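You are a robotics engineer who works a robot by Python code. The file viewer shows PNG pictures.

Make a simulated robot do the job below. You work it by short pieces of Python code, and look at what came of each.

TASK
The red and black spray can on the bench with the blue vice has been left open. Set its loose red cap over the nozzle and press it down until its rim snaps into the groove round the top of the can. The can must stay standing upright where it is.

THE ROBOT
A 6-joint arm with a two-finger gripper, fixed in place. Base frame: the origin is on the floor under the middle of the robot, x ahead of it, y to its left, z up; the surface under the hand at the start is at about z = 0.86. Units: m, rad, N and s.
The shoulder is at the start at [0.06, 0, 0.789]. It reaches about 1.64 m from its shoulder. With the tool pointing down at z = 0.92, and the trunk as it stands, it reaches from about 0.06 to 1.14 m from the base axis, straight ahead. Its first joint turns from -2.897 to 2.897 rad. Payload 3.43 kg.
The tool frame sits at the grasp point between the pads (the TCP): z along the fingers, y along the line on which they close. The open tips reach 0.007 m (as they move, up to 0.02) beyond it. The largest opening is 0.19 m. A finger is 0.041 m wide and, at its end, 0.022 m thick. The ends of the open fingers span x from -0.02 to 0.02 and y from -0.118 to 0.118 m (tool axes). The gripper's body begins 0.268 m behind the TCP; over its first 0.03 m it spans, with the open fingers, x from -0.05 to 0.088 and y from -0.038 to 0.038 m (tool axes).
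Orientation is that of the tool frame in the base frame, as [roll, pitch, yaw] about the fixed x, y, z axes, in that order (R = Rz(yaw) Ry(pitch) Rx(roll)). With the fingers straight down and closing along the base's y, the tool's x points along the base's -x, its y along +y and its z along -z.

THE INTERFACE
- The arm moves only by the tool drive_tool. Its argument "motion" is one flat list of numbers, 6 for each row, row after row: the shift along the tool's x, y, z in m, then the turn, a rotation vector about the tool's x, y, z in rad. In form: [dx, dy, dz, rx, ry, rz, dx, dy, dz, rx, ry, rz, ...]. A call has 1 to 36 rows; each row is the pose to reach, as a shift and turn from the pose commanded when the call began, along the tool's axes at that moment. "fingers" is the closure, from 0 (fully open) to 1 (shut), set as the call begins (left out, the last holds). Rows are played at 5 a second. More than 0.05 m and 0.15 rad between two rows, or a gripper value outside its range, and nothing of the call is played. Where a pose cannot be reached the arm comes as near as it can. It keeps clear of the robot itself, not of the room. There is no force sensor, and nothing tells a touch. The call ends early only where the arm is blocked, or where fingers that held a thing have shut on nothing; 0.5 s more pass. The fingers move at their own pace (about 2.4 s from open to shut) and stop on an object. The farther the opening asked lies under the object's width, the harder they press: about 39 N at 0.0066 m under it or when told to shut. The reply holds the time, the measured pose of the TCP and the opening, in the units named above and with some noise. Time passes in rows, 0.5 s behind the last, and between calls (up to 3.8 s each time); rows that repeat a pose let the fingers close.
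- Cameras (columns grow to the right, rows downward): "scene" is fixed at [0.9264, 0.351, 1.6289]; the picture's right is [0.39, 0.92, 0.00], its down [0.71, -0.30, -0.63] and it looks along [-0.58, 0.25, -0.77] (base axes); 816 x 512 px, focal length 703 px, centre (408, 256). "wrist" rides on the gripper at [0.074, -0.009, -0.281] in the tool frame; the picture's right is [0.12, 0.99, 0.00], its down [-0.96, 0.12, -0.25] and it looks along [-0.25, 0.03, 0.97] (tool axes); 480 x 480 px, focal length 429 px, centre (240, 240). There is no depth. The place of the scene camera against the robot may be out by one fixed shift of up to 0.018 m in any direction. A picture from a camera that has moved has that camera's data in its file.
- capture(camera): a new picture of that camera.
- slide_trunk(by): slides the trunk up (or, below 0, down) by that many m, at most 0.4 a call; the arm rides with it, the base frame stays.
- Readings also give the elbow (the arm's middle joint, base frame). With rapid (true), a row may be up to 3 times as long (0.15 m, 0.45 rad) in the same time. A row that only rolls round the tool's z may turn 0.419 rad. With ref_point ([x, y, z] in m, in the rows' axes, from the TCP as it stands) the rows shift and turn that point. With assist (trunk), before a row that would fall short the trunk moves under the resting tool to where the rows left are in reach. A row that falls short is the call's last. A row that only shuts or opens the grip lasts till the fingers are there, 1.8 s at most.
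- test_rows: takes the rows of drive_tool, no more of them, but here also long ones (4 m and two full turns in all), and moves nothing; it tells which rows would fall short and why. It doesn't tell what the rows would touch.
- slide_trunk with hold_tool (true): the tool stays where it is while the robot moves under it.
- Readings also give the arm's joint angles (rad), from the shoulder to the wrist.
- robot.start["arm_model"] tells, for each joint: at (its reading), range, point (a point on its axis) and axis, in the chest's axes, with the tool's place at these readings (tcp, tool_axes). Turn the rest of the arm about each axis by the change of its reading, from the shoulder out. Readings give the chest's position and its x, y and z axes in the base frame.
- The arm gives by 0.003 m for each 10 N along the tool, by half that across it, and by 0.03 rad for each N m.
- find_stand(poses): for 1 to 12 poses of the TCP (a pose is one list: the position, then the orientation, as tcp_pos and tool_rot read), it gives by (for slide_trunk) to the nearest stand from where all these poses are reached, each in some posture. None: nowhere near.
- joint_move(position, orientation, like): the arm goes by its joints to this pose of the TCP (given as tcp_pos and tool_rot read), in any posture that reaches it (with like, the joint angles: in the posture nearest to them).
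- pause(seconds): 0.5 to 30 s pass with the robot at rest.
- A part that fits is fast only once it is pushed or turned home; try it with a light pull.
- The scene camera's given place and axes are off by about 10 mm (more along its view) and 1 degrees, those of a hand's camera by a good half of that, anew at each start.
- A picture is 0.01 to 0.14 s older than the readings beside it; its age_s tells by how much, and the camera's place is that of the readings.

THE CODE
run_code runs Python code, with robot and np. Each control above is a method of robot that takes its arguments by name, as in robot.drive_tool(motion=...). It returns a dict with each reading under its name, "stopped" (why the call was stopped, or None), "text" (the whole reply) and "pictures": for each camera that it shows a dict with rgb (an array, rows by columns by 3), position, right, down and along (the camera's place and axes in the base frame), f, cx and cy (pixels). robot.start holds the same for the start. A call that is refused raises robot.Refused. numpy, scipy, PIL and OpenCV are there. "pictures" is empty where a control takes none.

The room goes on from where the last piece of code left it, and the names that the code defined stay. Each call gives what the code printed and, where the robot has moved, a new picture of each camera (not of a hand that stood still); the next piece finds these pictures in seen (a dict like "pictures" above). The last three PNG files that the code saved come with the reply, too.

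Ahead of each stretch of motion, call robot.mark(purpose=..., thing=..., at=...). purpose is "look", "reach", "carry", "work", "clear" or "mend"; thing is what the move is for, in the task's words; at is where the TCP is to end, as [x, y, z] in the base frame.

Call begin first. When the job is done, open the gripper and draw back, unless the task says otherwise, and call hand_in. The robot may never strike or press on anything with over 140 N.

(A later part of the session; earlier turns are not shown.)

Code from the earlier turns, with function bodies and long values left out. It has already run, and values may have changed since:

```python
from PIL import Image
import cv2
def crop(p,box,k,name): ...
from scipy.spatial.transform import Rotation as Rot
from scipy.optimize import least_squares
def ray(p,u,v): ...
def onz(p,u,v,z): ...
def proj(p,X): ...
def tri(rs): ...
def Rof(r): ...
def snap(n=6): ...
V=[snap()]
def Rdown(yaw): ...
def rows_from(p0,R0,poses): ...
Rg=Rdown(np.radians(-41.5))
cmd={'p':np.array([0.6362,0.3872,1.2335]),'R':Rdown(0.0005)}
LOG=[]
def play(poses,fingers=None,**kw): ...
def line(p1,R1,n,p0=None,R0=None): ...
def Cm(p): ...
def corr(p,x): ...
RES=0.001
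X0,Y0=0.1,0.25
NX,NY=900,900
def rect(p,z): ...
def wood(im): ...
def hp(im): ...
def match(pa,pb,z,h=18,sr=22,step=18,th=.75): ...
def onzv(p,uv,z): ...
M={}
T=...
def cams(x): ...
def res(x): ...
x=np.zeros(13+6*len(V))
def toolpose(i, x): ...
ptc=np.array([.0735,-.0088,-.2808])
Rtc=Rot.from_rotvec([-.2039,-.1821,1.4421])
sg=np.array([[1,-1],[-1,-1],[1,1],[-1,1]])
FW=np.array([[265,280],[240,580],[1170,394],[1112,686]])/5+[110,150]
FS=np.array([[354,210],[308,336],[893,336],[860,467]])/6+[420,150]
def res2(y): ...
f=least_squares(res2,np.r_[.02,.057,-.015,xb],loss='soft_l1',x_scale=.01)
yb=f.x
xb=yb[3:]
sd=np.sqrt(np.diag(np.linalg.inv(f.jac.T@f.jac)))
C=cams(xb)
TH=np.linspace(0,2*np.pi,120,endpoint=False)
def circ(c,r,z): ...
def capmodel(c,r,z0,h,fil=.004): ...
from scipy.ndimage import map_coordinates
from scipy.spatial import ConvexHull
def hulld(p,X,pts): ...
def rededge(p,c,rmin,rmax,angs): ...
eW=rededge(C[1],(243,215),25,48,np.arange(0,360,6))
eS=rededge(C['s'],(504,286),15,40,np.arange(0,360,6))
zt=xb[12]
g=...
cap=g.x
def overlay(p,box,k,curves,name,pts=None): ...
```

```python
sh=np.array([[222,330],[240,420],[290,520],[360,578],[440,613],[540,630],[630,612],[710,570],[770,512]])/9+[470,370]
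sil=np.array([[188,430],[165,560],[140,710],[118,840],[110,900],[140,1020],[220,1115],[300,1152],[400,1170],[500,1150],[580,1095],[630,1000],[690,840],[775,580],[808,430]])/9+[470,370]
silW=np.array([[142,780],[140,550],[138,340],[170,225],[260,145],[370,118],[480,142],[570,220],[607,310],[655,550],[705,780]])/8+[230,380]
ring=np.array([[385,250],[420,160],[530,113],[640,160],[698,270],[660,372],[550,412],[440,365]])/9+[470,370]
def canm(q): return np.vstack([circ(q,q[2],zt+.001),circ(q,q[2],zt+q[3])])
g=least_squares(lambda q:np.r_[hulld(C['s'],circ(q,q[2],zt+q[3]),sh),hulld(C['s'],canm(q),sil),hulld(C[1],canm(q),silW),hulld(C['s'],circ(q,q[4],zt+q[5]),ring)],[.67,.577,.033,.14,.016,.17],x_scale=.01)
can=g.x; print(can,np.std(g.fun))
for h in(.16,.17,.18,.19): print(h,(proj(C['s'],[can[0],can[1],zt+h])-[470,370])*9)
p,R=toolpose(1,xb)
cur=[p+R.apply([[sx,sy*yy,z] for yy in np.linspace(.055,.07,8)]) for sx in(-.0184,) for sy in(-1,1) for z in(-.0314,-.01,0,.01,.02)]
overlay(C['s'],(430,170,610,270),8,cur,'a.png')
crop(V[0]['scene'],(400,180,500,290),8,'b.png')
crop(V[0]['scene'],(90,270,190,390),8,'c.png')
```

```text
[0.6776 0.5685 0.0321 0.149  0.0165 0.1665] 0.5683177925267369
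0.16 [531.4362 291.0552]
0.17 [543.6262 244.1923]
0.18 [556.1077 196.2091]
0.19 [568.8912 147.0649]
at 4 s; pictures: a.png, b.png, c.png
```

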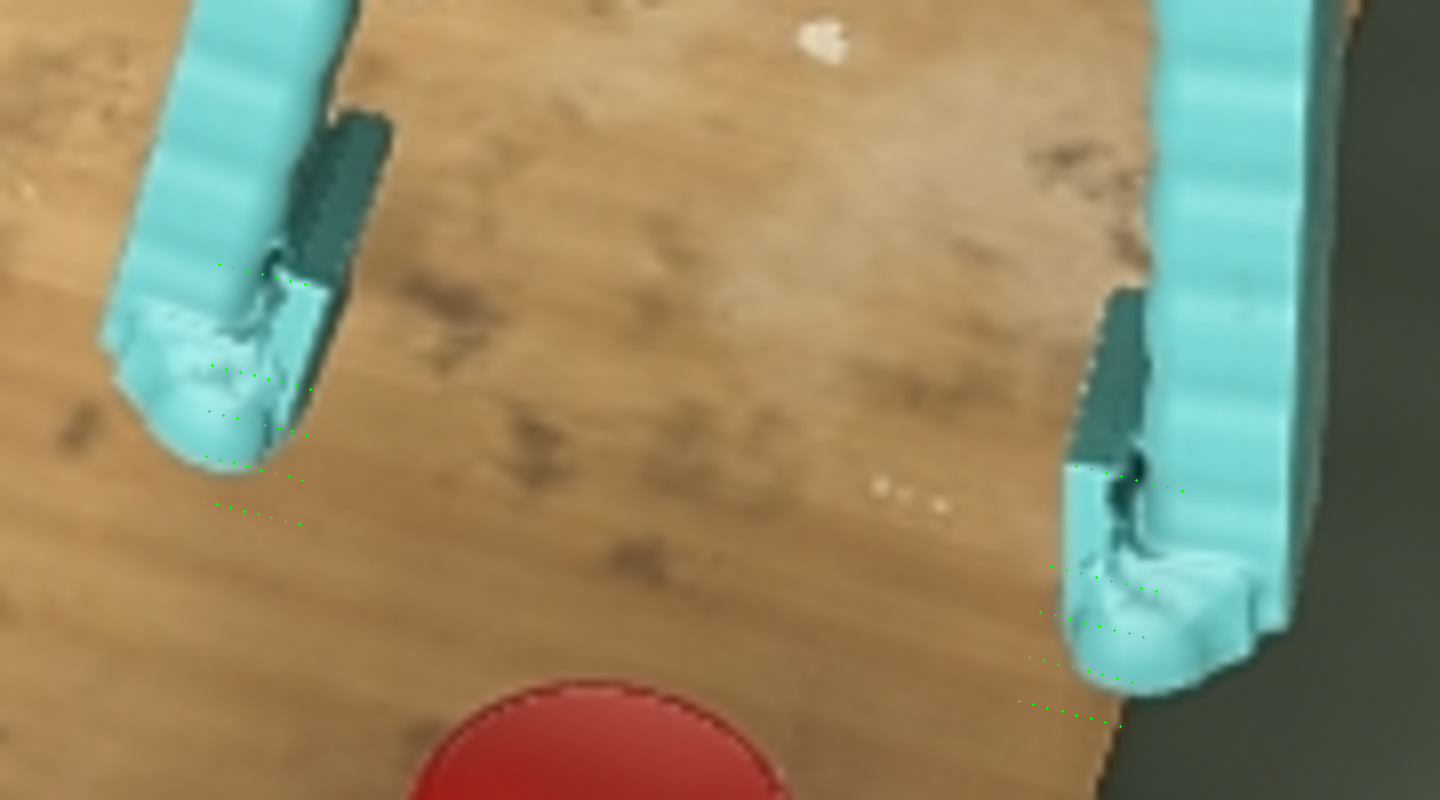

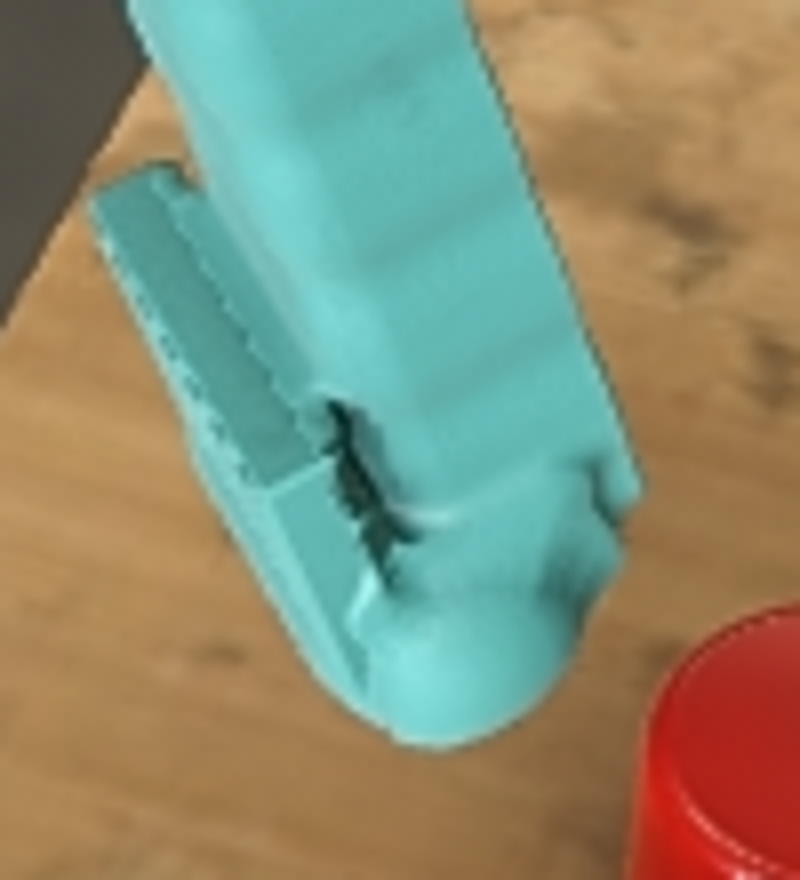

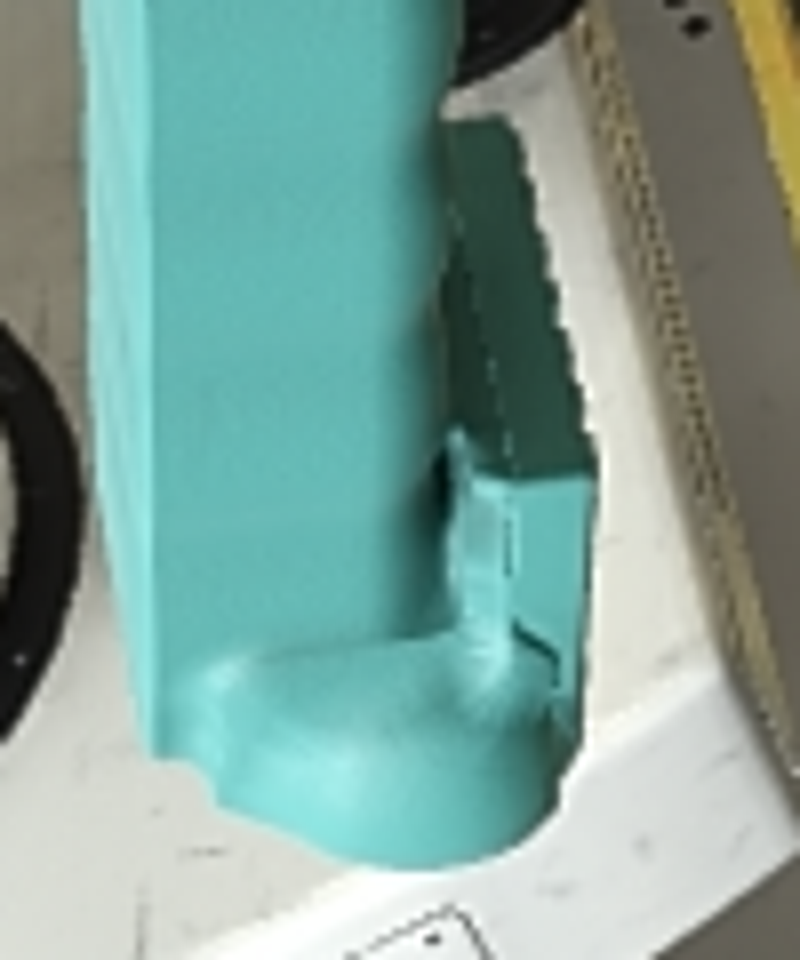

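```python
pg=np.array([cap[0]+.0001,cap[1]-.0002,.890])
robot.mark(purpose='reach',thing='red cap',at=[float(a) for a in pg])
r=play(line(pg,Rg,7),fingers=0.53)
v=snap(); v['r']=r; V.append(v)
r=play([(pg,Rg)],fingers=1.0)
v=snap(); v['r']=r; V.append(v)
crop(V[2]['wrist'],(130,150,370,330),5,'a.png')
crop(V[3]['wrist'],(130,150,370,330),5,'b.png')
crop(V[3]['scene'],(440,230,570,340),8,'c.png')
```

```text
clock: 5.3
tcp_pos: [0.461, 0.6727, 0.8894]
tool_rot: [3.141, 0.003, 2.413]
gripper_width: 0.0896
joint angles: [-1.035, 0.347, 0.0, 1.578, -0.003, 1.216, 1.763]
elbow: [0.2056, 0.2454, 1.4341]
joints allow a turn about the tool's z of: [1.222, -4.712]
trunk travel left (down, up): [-0.164, 0.076]
chest position: [0.0007, -0.0005, 0.7892]
chest axes: [[1.0, 0.0, -0.0001], [0.0, 1.0, -0.0003], [0.0001, 0.0003, 1.0]]
stopped None | meas-cmd [ 0.0007  0.0009 -0.0006] [-0.0015 -0.0026 -0.0043]
clock: 6.8
tcp_pos: [0.459, 0.6743, 0.8889]
tool_rot: [-3.14, 0.004, 2.414]
gripper_width: 0.0666
joint angles: [-1.037, 0.349, 0.0, 1.576, -0.003, 1.216, 1.765]
elbow: [0.2056, 0.2454, 1.4341]
joints allow a turn about the tool's z of: [1.222, -4.712]
trunk travel left (down, up): [-0.164, 0.076]
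chest position: [0.0007, -0.0005, 0.7893]
chest axes: [[1.0, 0.0, 0.0], [0.0, 1.0, -0.0003], [0.0, 0.0003, 1.0]]
stopped None | meas-cmd [-0.0013  0.0025 -0.0011] [-0.0038 -0.0019 -0.0033]
at 7 s; pictures: scene, wrist, a.png, b.png, c.png
```

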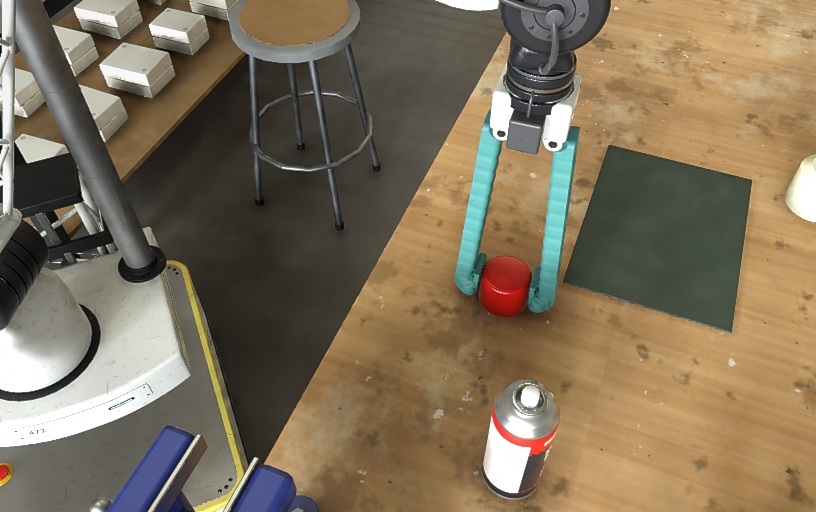

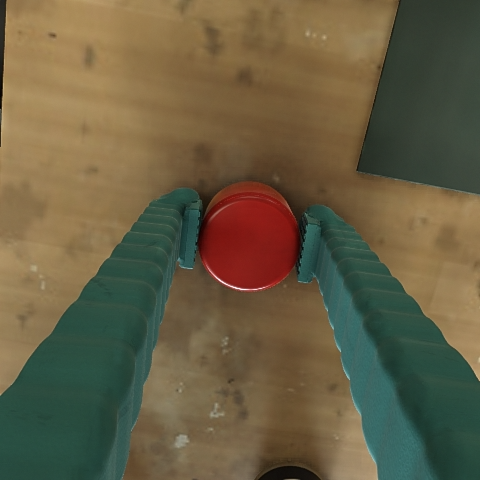

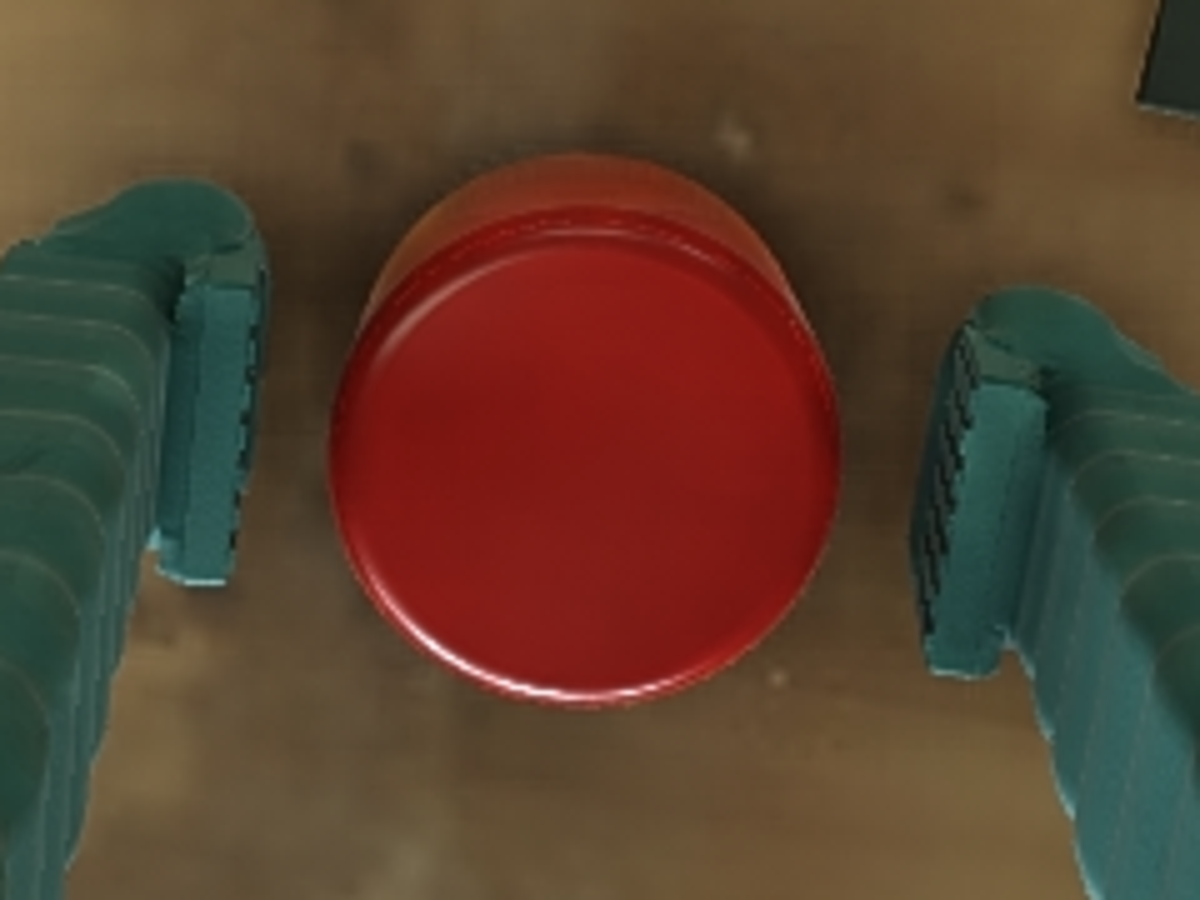

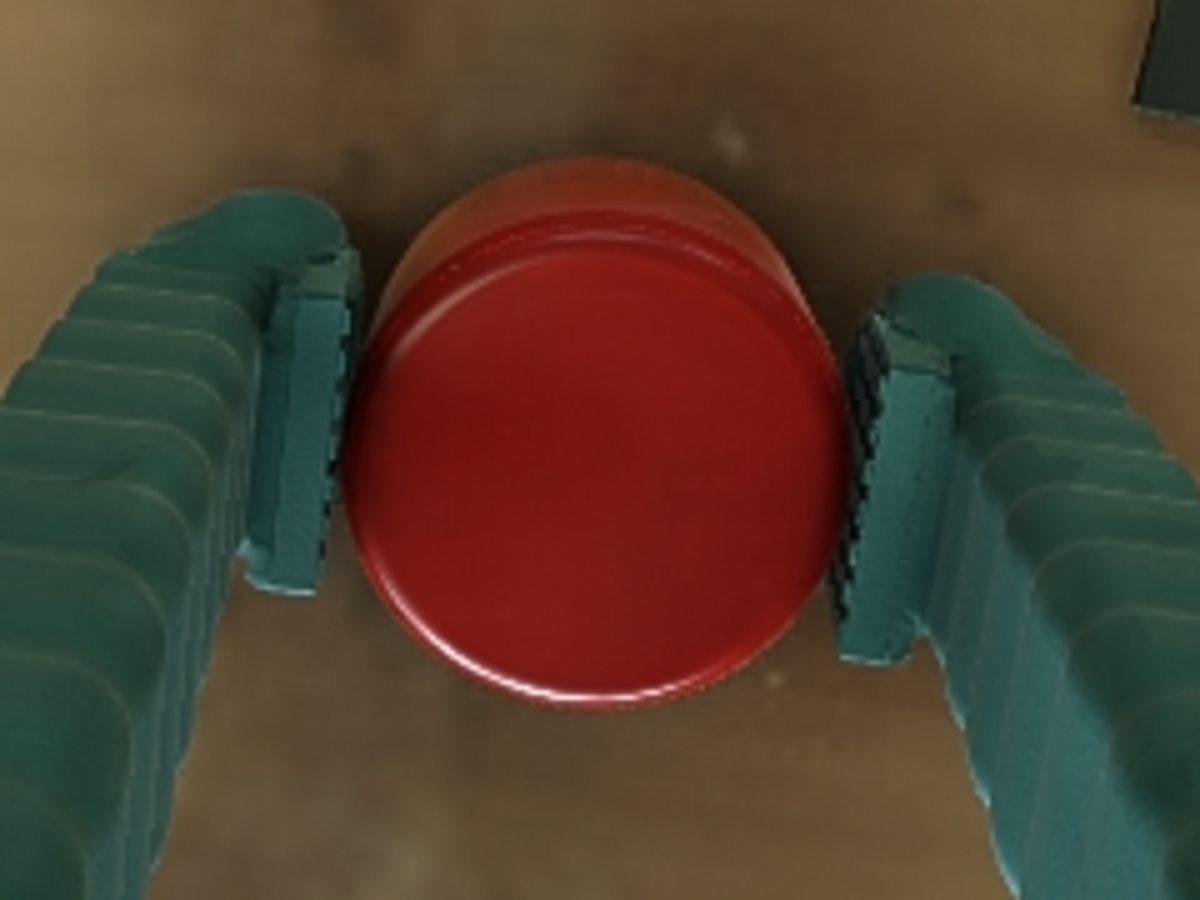

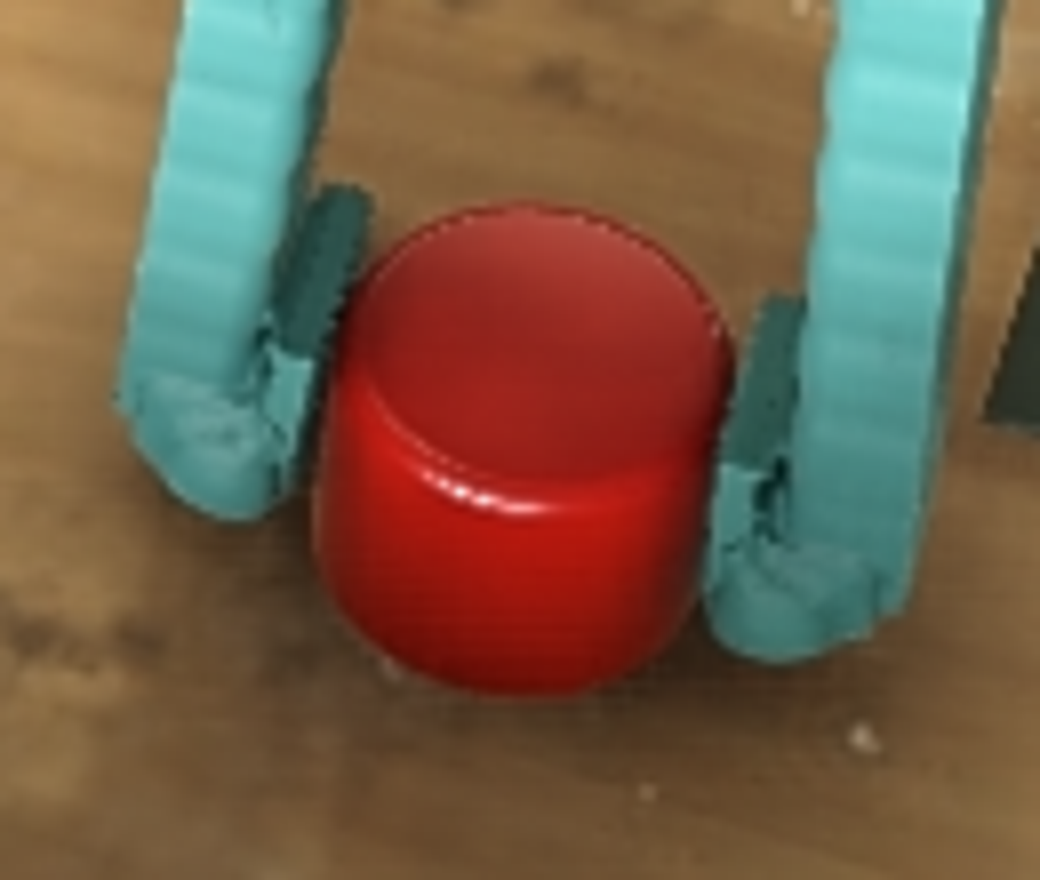

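```python
from math import comb
def bez(ctrl,R,n):
    ctrl=np.array(ctrl,float); k=len(ctrl)-1; out=[]
    for i in range(1,n+1):
        t=i/n; u=t*t*(3-2*t)
        out.append((sum(comb(k,j)*u**j*(1-u)**(k-j)*ctrl[j] for j in range(k+1)),R))
    return out
robot.mark(purpose='carry',thing='red cap',at=[float(can[0]),float(can[1]),1.045])
r=play(bez([pg,pg+[0,0,.19],[.574,.618,1.098]],Rg,13))
v=snap(); v['r']=r; V.append(v)
crop(v['wrist'],(160,160,360,400),5,'a.png')
crop(v['scene'],(470,200,640,510),4,'b.png')
```

```text
clock: 9.9
tcp_pos: [0.5756, 0.6187, 1.0972]
tool_rot: [-3.14, 0.004, 2.414]
gripper_width: 0.0666
joint angles: [-0.878, 0.363, 0.0, 1.147, -0.003, 1.632, 1.604]
elbow: [0.2492, 0.2267, 1.4351]
joints allow a turn about the tool's z of: [1.396, -4.538]
trunk travel left (down, up): [-0.164, 0.076]
chest position: [0.0007, -0.0005, 0.7892]
chest axes: [[1.0, 0.0, 0.0], [0.0, 1.0, -0.0003], [0.0, 0.0003, 1.0]]
stopped None | meas-cmd [ 0.0016  0.0007 -0.0008] [-0.0038 -0.0019 -0.0033]
at 10 s; pictures: scene, wrist, a.png, b.png
```

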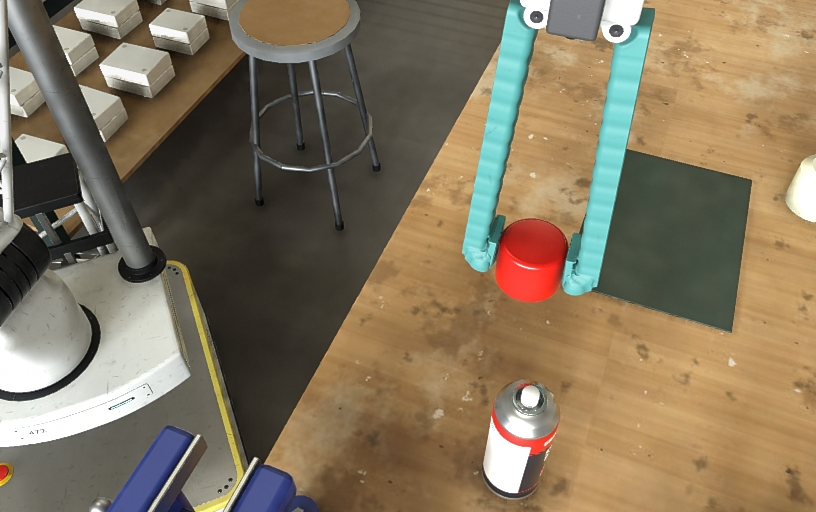

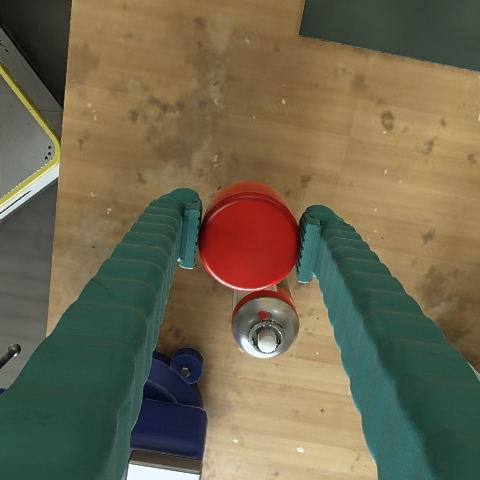

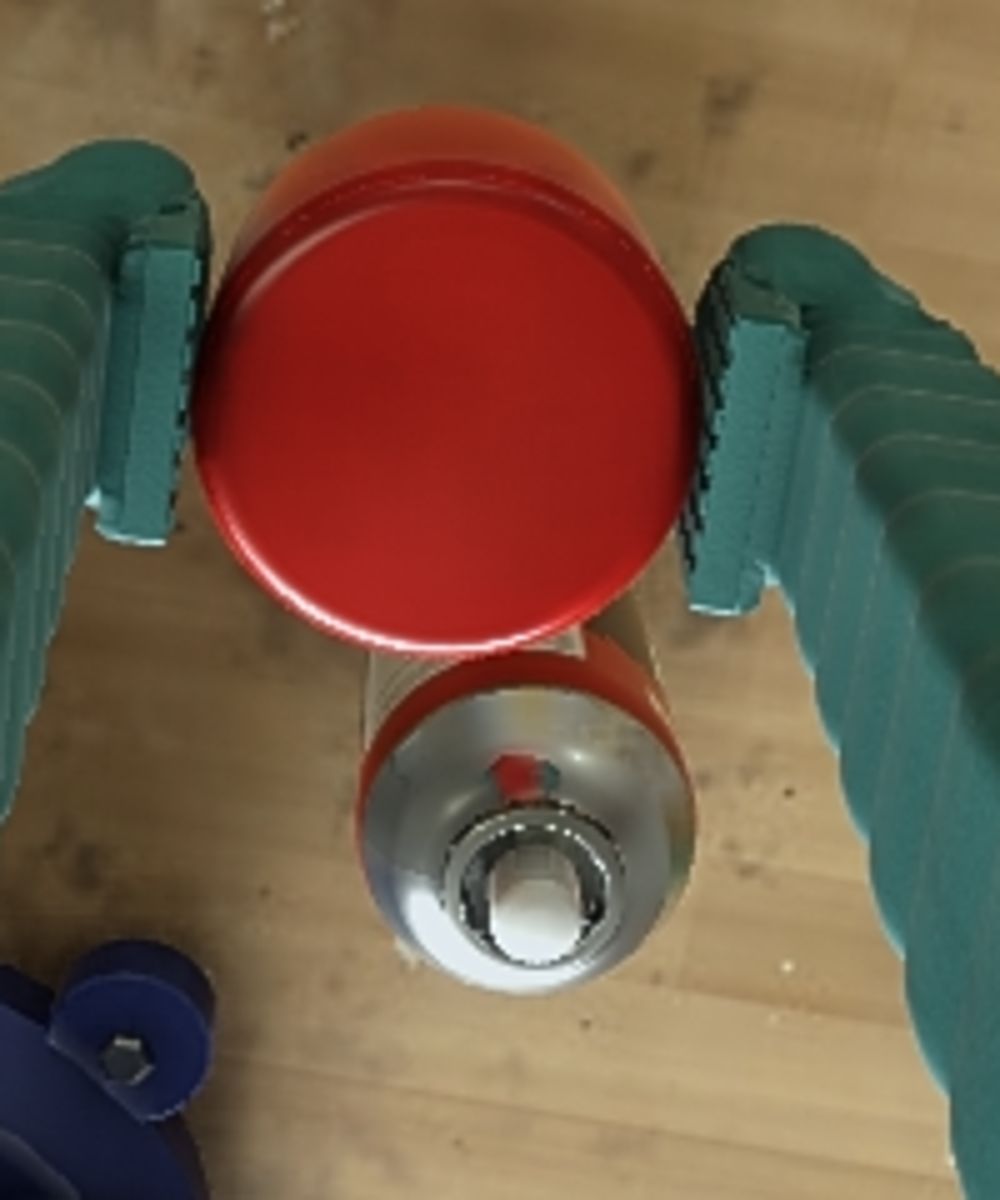

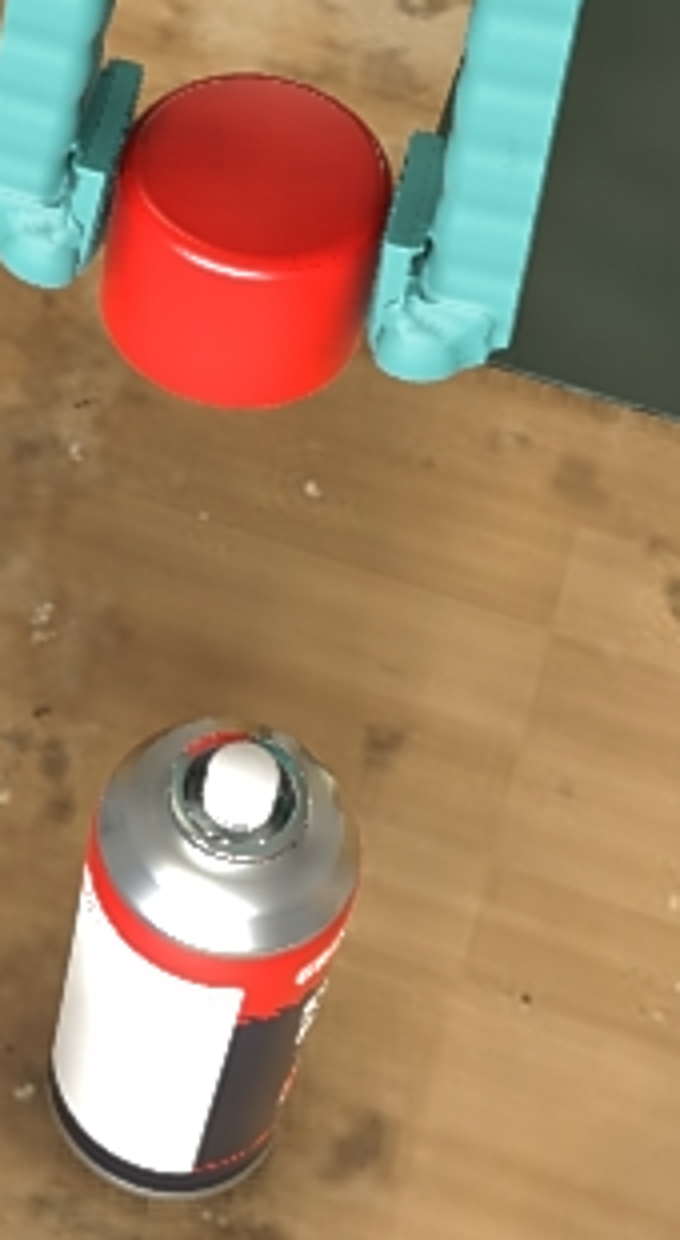

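```python
def addviews():
    global xb,yb,C
    n=(len(xb)-13)//6
    xb=np.r_[xb,np.zeros(6*(len(V)-n))]; yb=np.r_[yb[:3],xb]; C=cams(xb)
addviews()
M={}
for a,b in[(0,1),(0,'s'),(1,'s'),(2,'s'),(2,1),(3,2),(3,'s'),(4,'s'),(4,0),(4,1),(4,2)]:
    M[(a,b)]=match(C[a],C[b],xb[12],sr=7,step=22)
print({k:len(m) for k,m in M.items()})
def res(x):
    c=cams(x); z=x[12]; o=[]
    for (a,b),m in M.items():
        o.append(((onzv(c[a],m[:,0],z)-onzv(c[b],m[:,1],z))[:,:2]/.0004).ravel())
    o+=[x[:3]/.005,x[3:6]/.01,x[6:9]/.014,x[9:12]/.017,[(z-.86)/.005]]
    for i in range(len(V)): o+=[x[13+6*i:16+6*i]/.0008,x[16+6*i:19+6*i]/.002]
    return np.concatenate(o)
def ba():
    global xb,yb,C,zt
    f=least_squares(res2,yb,loss='soft_l1',x_scale=.01); yb=f.x; xb=yb[3:]; C=cams(xb); zt=xb[12]
    print(yb[:16]); print(xb[13:].reshape(-1,6),np.std(f.fun))
    for (a,b),m in M.items(): print((a,b),(onzv(C[a],m[:,0],zt)-onzv(C[b],m[:,1],zt))[:,:2].std(0),end=' ')
ba()
def sc(i): q=dict(C['s']); q['rgb']=V[i]['scene']['rgb']; return q
crop(C[4],(220,280,310,370),11,'a.png')
overlay(C[4],(220,280,310,370),11,[circ(can,can[2],zt+can[3]),circ(can,can[4],zt+can[5])],'b.png')
```

```text
{(0, 1): 66, (0, 's'): 105, (1, 's'): 70, (2, 's'): 30, (2, 1): 48, (3, 2): 47, (3, 's'): 33, (4, 's'): 110, (4, 0): 76, (4, 1): 18, (4, 2): 8}
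[ 0.0184  0.0535 -0.0314 -0.0052  0.0036  0.004  -0.0073 -0.0017 -0.0079
 -0.0051  0.0086  0.0059  0.0096 -0.005   0.0044  0.8647]
[[-0.0001  0.     -0.0001 -0.0004 -0.0007  0.0008]
 [ 0.0002 -0.0004  0.0001  0.0004 -0.0001  0.0001]
 [ 0.0001 -0.0005 -0.0009 -0.0008  0.0001  0.0002]
 [ 0.0003  0.0001 -0.0001  0.0007  0.0006 -0.0011]
 [-0.0004  0.0008  0.001  -0.0001 -0.     -0.0008]] 0.3103393615744832
(0, 1) [0.0001 0.0001] (0, 's') [0.0001 0.0001] (1, 's') [0.0001 0.0001] (2, 's') [0.0001 0.0001] (2, 1) [0.0002 0.0001] (3, 2) [0.0001 0.0001] (3, 's') [0.0001 0.0001] (4, 's') [0.0001 0.0001] (4, 0) [0.0001 0.0001] (4, 1) [0.0002 0.0001] (4, 2) [0.0002 0.0001]
at 10 s; pictures: a.png, b.png
```

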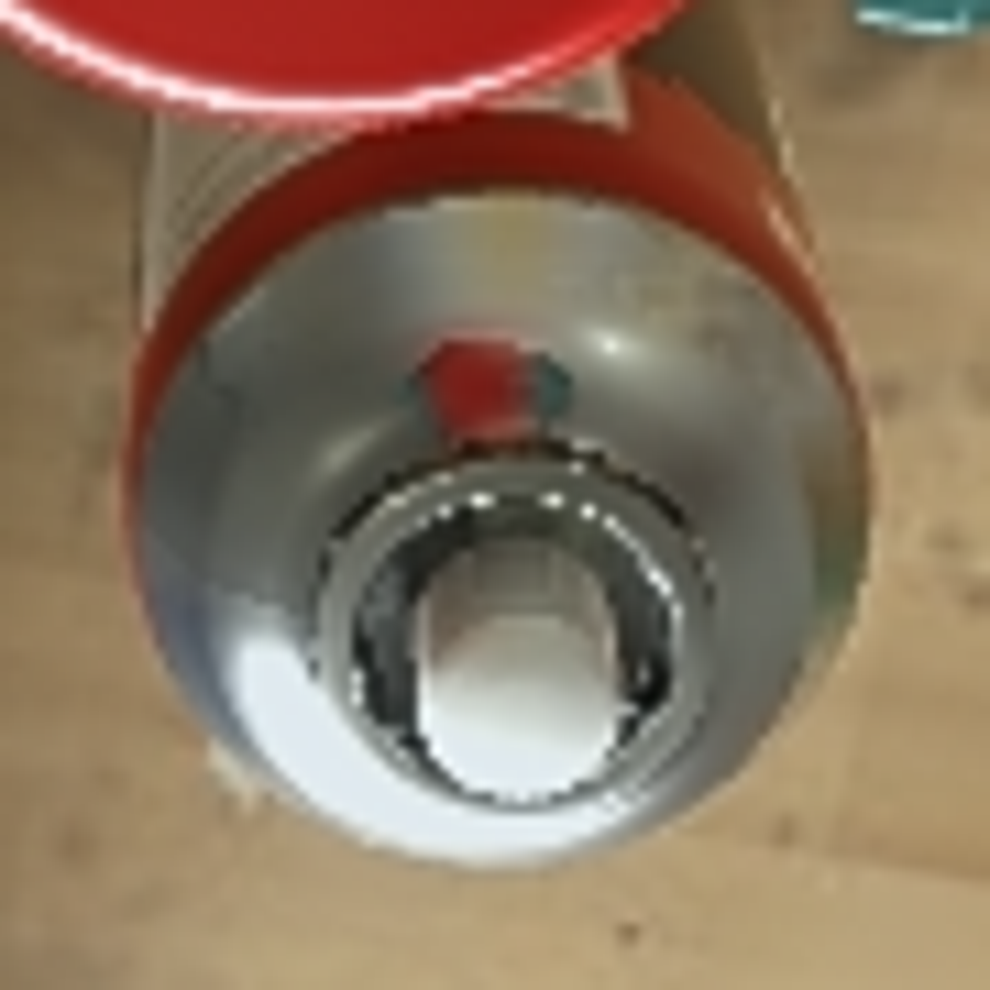

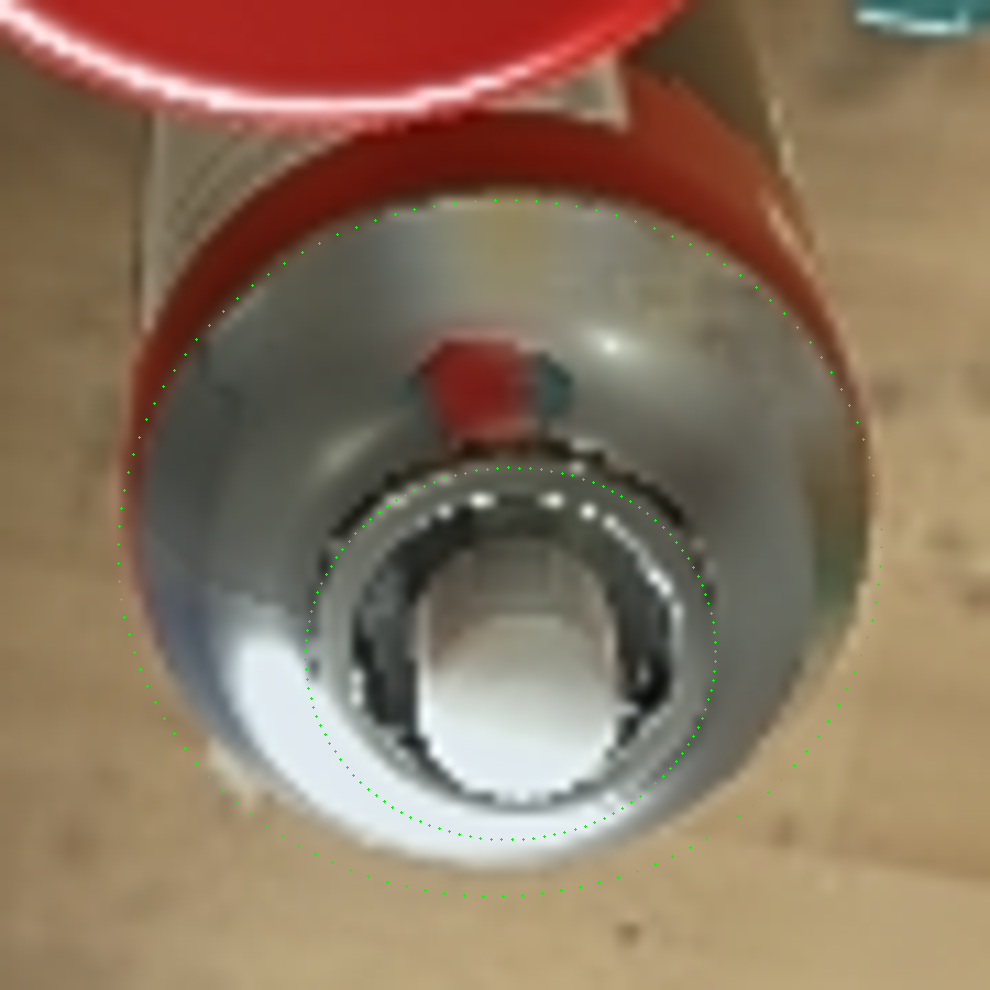

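```python
shW=np.array([[143,480],[172,380],[240,288],[330,226],[420,196],[510,187],[610,200],[700,240],[780,308],[835,390],[862,490]])/11+[220,280]
farW=np.array([[160,640],[215,740],[300,815],[400,857],[500,870],[620,850],[720,795],[800,710],[855,620]])/11+[220,280]
ringW=np.array([[312,640],[335,545],[400,480],[510,449],[620,475],[690,540],[714,620]])/11+[220,280]
def canm(q): return np.vstack([circ(q,q[2],zt+.002),circ(q,q[2],zt+q[3]-.004),circ(q,q[6],zt+q[3])])
def rc(q):
    return np.r_[hulld(C['s'],circ(q,q[6],zt+q[3]),sh),hulld(C[4],circ(q,q[6],zt+q[3]),shW),hulld(C[4],circ(q,q[6],zt+q[3]),farW),hulld(C['s'],canm(q),sil),hulld(C[1],canm(q),silW),hulld(C['s'],circ(q,q[4],zt+q[5]),ring),hulld(C[4],circ(q,q[4],zt+q[5]),ringW)]
g=least_squares(rc,np.r_[can[:6],.031],x_scale=.01); can=g.x; print('can',can,np.std(g.fun)); print(np.round(g.fun,1))
def edges(p,X,ok=None,w=3.0,step=2):
    # sub-pixel colour edges along the normals of a model outline
    uv=proj(p,X); H=uv[ConvexHull(uv).vertices]; H=np.vstack([H,H[:1]])
    L=np.r_[0,np.cumsum(np.linalg.norm(np.diff(H,axis=0),axis=1))]; c=H.mean(0); out=[]
    at=lambda t:np.array([np.interp(t%L[-1],L,H[:,0]),np.interp(t%L[-1],L,H[:,1])])
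    for t in np.arange(0,L[-1],step):
        q=at(t); tg=at(t+1)-at(t-1); n=np.array([tg[1],-tg[0]]); n/=np.linalg.norm(n); n*=np.sign(n@(q-c))
        a=np.degrees(np.arctan2(n[1],n[0]))%360
        if ok is not None and not any(lo<=a<=hi for lo,hi in ok): continue
        ss=np.arange(-w,w+.01,.1); pts=q+np.outer(ss,n)
        ch=np.array([map_coordinates(p['rgb'][...,k],[pts[:,1]-.5,pts[:,0]-.5],order=1) for k in range(3)])
        from scipy.ndimage import gaussian_filter1d as gf
        gr=-gf(ch[0]-1.3*ch[1],5,order=1); i=gr.argmax()
        if 4<i<len(ss)-5 and gr[i]>.4: out.append(pts[i])
    return np.array(out)
def capm(q,dim):
    X=np.vstack([circ([0,0],dim[0],0)]+[circ([0,0],dim[2]-.004+.004*np.cos(a),dim[1]-.004+.004*np.sin(a)) for a in np.linspace(0,np.pi/2,5)])
    return Rot.from_rotvec([q[3],q[4],0]).apply(X)+q[:3]
dim=np.array([.0325,.05,.0323]); q0=np.array([cap[0],cap[1],zt,0,0])
vs=[C[1],C[2],sc(1),sc(2)]; es=[edges(p,capm(q0,dim)) for p in vs]
g=least_squares(lambda y:np.concatenate([hulld(p,capm(np.r_[y[:2],zt,0,0],y[2:]),e) for p,e in zip(vs,es)]),np.r_[cap[:2],dim],loss='soft_l1',f_scale=.3,x_scale=.01)
print('cap on bench',g.x,np.std(g.fun)); dim=g.x[2:]
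def fitcap(i,q0,okW=[(30,60),(95,165),(215,345)],okS=[(30,180),(225,350)]):
    vs=[C[i],sc(i)]
    for it in range(2):
        es=[edges(vs[0],capm(q0,dim),okW),edges(vs[1],capm(q0,dim),okS)]
        g=least_squares(lambda q:np.concatenate([hulld(p,capm(q,dim),e) for p,e in zip(vs,es)]),q0,loss='soft_l1',f_scale=.3,x_scale=.01); q0=g.x
    print('cap',i,g.x,np.std(g.fun),.3*np.sqrt(np.diag(np.linalg.inv(g.jac.T@g.jac)))); return g.x,es
q3,_=fitcap(3,q0+[.001,.001,0,0,0])
q4,es=fitcap(4,np.r_[cmd['p']+q3[:3]-pg,0,0]); print(q3[:3]-pg,q4[:3]-cmd['p'])
overlay(C[4],(180,170,320,300),7,[capm(q4,dim)[:240]],'a.png',es[0])
overlay(sc(4),(480,205,590,315),8,[capm(q4,dim)[:240]],'b.png',es[1])
```

```text
can [0.6774 0.569  0.0324 0.1459 0.0167 0.1654 0.0312] 0.45571755098940736
[-0.3 -0.5  0.6  0.6  0.3  0.2 -0.5 -0.9 -0.6 -0.5  0.   0.3  0.4  0.3
  0.3  0.4  0.1 -0.2 -0.4 -0.5 -0.6 -0.   0.4  0.6  0.7  0.6  0.  -0.5
  0.1 -0.3 -0.3 -0.5 -0.7 -0.3  0.3  0.8  0.3  0.5  0.6  0.7  0.2  0.7
  0.2 -1.1  0.3  0.  -0.2 -0.4  0.   0.3  0.  -0.4  0.2 -0.3 -0.3 -0.9
 -0.3  0.9  0.3 -0.3 -0.1  0.2 -0.5 -0.4  0.2  0.5  0.5  0.4  0.1 -0.5]
cap on bench [0.4597 0.6721 0.032  0.0518 0.0316] 0.501710955644887
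cap 3 [0.4605 0.6739 0.8646 0.0146 0.0097] 0.4584367679825295 [0.0001 0.0001 0.0001 0.0025 0.0033]
cap 4 [ 0.5748  0.6181  1.0708 -0.0126 -0.0179] 0.7128475851528848 [0.0001 0.0001 0.0001 0.0029 0.0056]
[ 0.0002  0.0021 -0.0254] [ 0.0008  0.0001 -0.0272]
at 10 s; pictures: a.png, b.png
```

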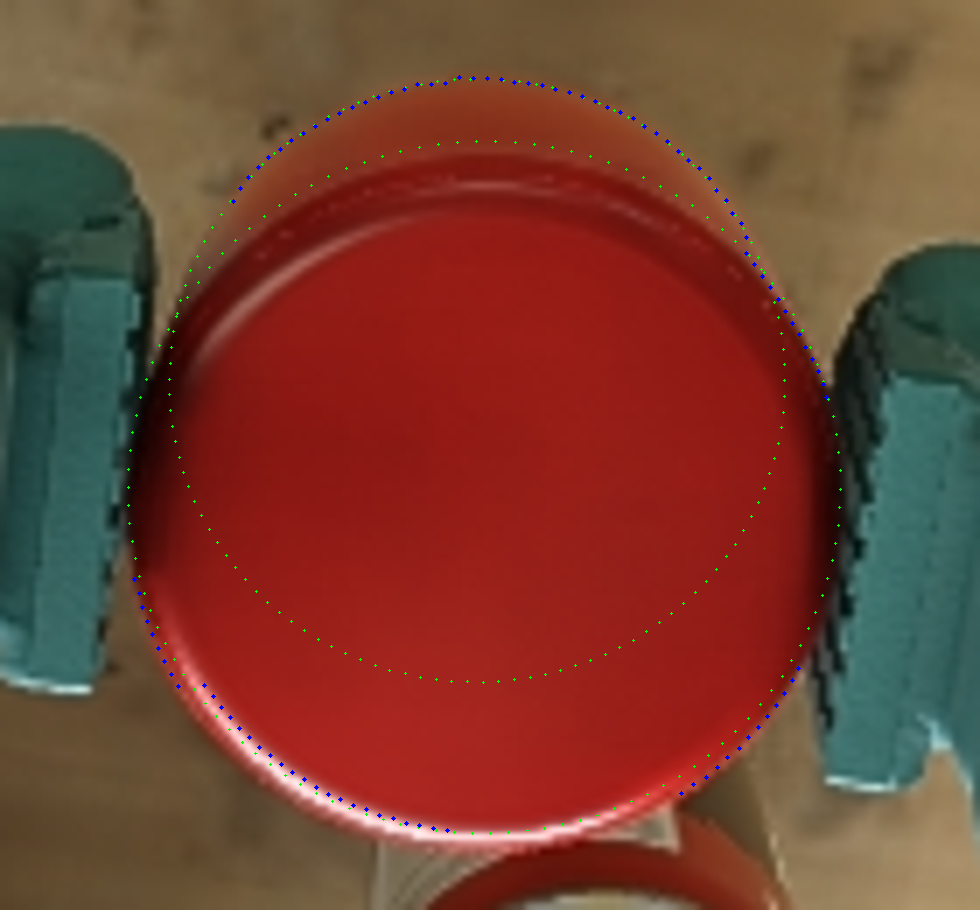

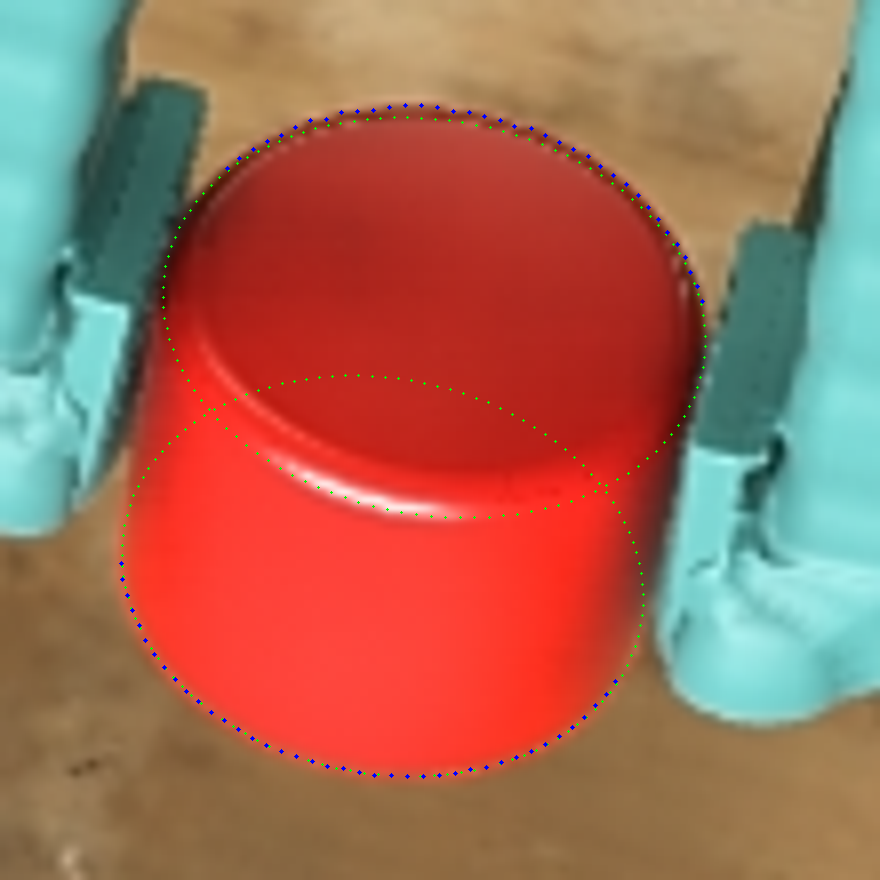

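```python
def edges(p,X,ok=None,w=4.5,step=2):
    uv=proj(p,X); H=uv[ConvexHull(uv).vertices]; H=np.vstack([H,H[:1]])
    L=np.r_[0,np.cumsum(np.linalg.norm(np.diff(H,axis=0),axis=1))]; c=H.mean(0); out=[]
    at=lambda t:np.array([np.interp(t%L[-1],L,H[:,0]),np.interp(t%L[-1],L,H[:,1])])
    for t in np.arange(0,L[-1],step):
        q=at(t); tg=at(t+1)-at(t-1); n=np.array([tg[1],-tg[0]]); n/=np.linalg.norm(n); n*=np.sign(n@(q-c))
        a=np.degrees(np.arctan2(n[1],n[0]))%360
        if ok is not None and not any(lo<=a<=hi for lo,hi in ok): continue
        ss=np.arange(w,-w,-.1); pts=q+np.outer(ss,n)
        ch=np.array([map_coordinates(p['rgb'][...,k],[pts[:,1]-.5,pts[:,0]-.5],order=1) for k in range(3)]).T
        d=np.linalg.norm(ch-ch[:15].mean(0),axis=1); idx=np.where(d>16)[0]
        if not len(idx) or idx[0]<15 or idx[0]>len(ss)-20: continue
        i=np.where(d>.5*d[idx[0]:idx[0]+12].max())[0][0]
        if i>15: out.append(pts[i])
    return np.array(out).reshape(-1,2)
vs=[C[1],C[2],sc(1),sc(2)]; es=[edges(p,capm(q0,dim)) for p in vs]
g=least_squares(lambda y:np.concatenate([hulld(p,capm(np.r_[y[:2],zt,0,0],y[2:]),e) for p,e in zip(vs,es)]),np.r_[cap[:2],dim],loss='soft_l1',f_scale=.3,x_scale=.01)
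print('cap on bench',g.x,np.std(g.fun)); dim=g.x[2:]
q3,_=fitcap(3,q3)
q4,es=fitcap(4,q4); print(q3[:3]-pg,q4[:3]-cmd['p'])
for i in range(1,5):
    p,R=toolpose(i,xb); print(i,p-LOG[i-1][0],(R*Rg.inv()).as_rotvec())
overlay(C[4],(180,170,320,300),7,[capm(q4,dim)[:240]],'a.png',es[0])
overlay(sc(4),(480,205,590,315),8,[capm(q4,dim)[:240]],'b.png',es[1])
```

```text
cap on bench [0.4598 0.6721 0.0327 0.051  0.0321] 0.4386037667977062
cap 3 [ 0.4609  0.6737  0.8649 -0.0023 -0.0058] 0.5838816834546408 [0.0001 0.0001 0.0001 0.002  0.0022]
cap 4 [0.5748 0.618  1.0719 0.0082 0.0182] 0.7673410553852238 [0.0001 0.0001 0.0001 0.0022 0.003 ]
[ 0.0006  0.0019 -0.0251] [ 0.0008  0.     -0.0261]
1 [-0.0003  0.0006 -0.0009] [-0.0015 -0.0028 -0.004 ]
2 [0.0005 0.0014 0.0002] [-0.0013 -0.0031 -0.0039]
3 [0.0003 0.002  0.0008] [-0.0015 -0.0039 -0.004 ]
4 [0.001  0.0002 0.0003] [-0.0027 -0.0016 -0.0043]
at 10 s; pictures: a.png, b.png
```

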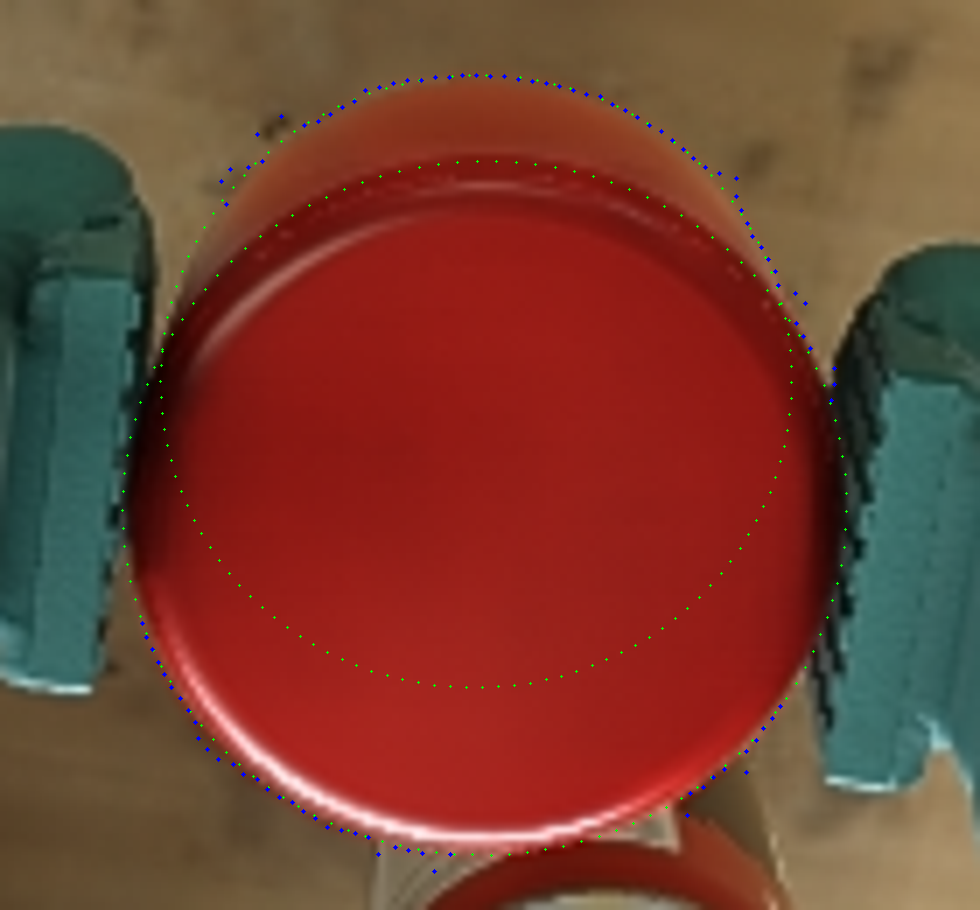

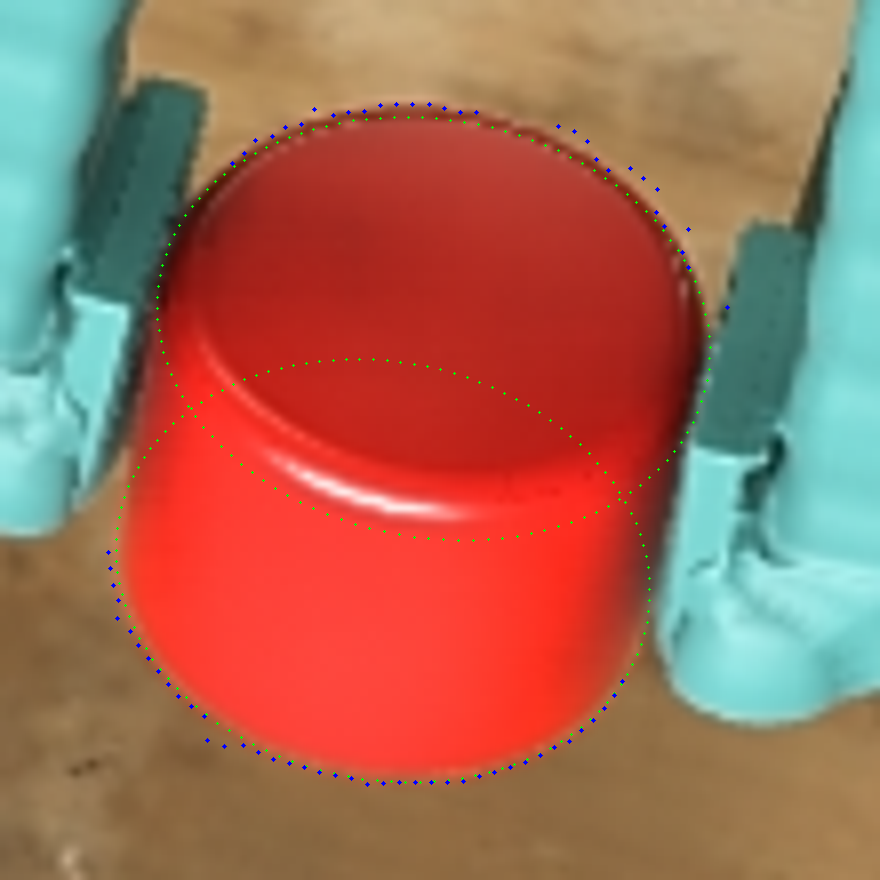

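```python
cx_,cy_=can[0]-.0008,can[1]-.0002
r=play(bez([cmd['p'],[cx_,cy_,1.098],[cx_,cy_,1.098],[cx_,cy_,1.049]],Rg,13))
v=snap(); v['r']=r; V.append(v)
def newview():
    addviews(); i=len(V)-1
    for b in('s',0,4): M[(i,b)]=match(C[i],C[b],xb[12],sr=7,step=22)
    ba(); return i
i=newview()
q5,es=fitcap(i,np.r_[cmd['p']+[.0008,0,-.0257],0,0]); print(q5[:3]-cmd['p'],q5[:2]-can[:2])
p,R=toolpose(i,xb); print(p-cmd['p'],(R*Rg.inv()).as_rotvec())
crop(C[i],(170,130,330,310),6,'a.png'); crop(sc(i),(460,320,610,510),6,'b.png')
```

```text
clock: 12.9
tcp_pos: [0.6772, 0.5691, 1.0484]
tool_rot: [-3.14, 0.004, 2.414]
gripper_width: 0.0666
joint angles: [-0.747, 0.41, 0.0, 1.168, -0.003, 1.564, 1.473]
elbow: [0.2959, 0.2228, 1.4184]
joints allow a turn about the tool's z of: [1.396, -4.363]
trunk travel left (down, up): [-0.164, 0.076]
chest position: [0.0008, -0.0005, 0.7892]
chest axes: [[1.0, 0.0, -0.0001], [0.0, 1.0, -0.0003], [0.0001, 0.0003, 1.0]]
stopped None | meas-cmd [ 0.0006  0.0003 -0.0006] [-0.0038 -0.0019 -0.0033]
[ 0.0184  0.0535 -0.0315 -0.0051  0.0037  0.0042 -0.0071 -0.0022 -0.0079
 -0.005   0.0087  0.0068  0.0097 -0.005   0.0045  0.8649]
[[ 0.0001 -0.0003  0.0002 -0.0005 -0.0003  0.0008]
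 [ 0.0001 -0.0004  0.0003  0.0004  0.0002  0.    ]
 [-0.     -0.0005 -0.0008 -0.0008  0.0003  0.0002]
 [ 0.0002  0.     -0.      0.0007  0.0006 -0.0012]
 [-0.0006  0.0004  0.0012 -0.0005  0.0003 -0.0008]
 [ 0.0003  0.0011 -0.0006  0.0006 -0.0009  0.0003]] 0.3187895354635964
(0, 1) [0.0001 0.0001] (0, 's') [0.0001 0.0001] (1, 's') [0.0001 0.0001] (2, 's') [0.0001 0.0001] (2, 1) [0.0002 0.0001] (3, 2) [0.0001 0.0001] (3, 's') [0.0001 0.0001] (4, 's') [0.0001 0.0001] (4, 0) [0.0001 0.0001] (4, 1) [0.0002 0.0001] (4, 2) [0.0002 0.0001] (5, 's') [0.0002 0.0001] (5, 0) [0.0001 0.0001] (5, 4) [0.0001 0.0001] cap 5 [0.6744 0.5699 1.022  0.0202 0.0618] 0.8802817225620908 [0.0001 0.0001 0.0001 0.003  0.0036]
[-0.0022  0.001  -0.027 ] [-0.003   0.0008]
[-0.0005  0.0007 -0.0007] [-0.0029 -0.0023 -0.004 ]
at 13 s; pictures: scene, wrist, a.png, b.png
```

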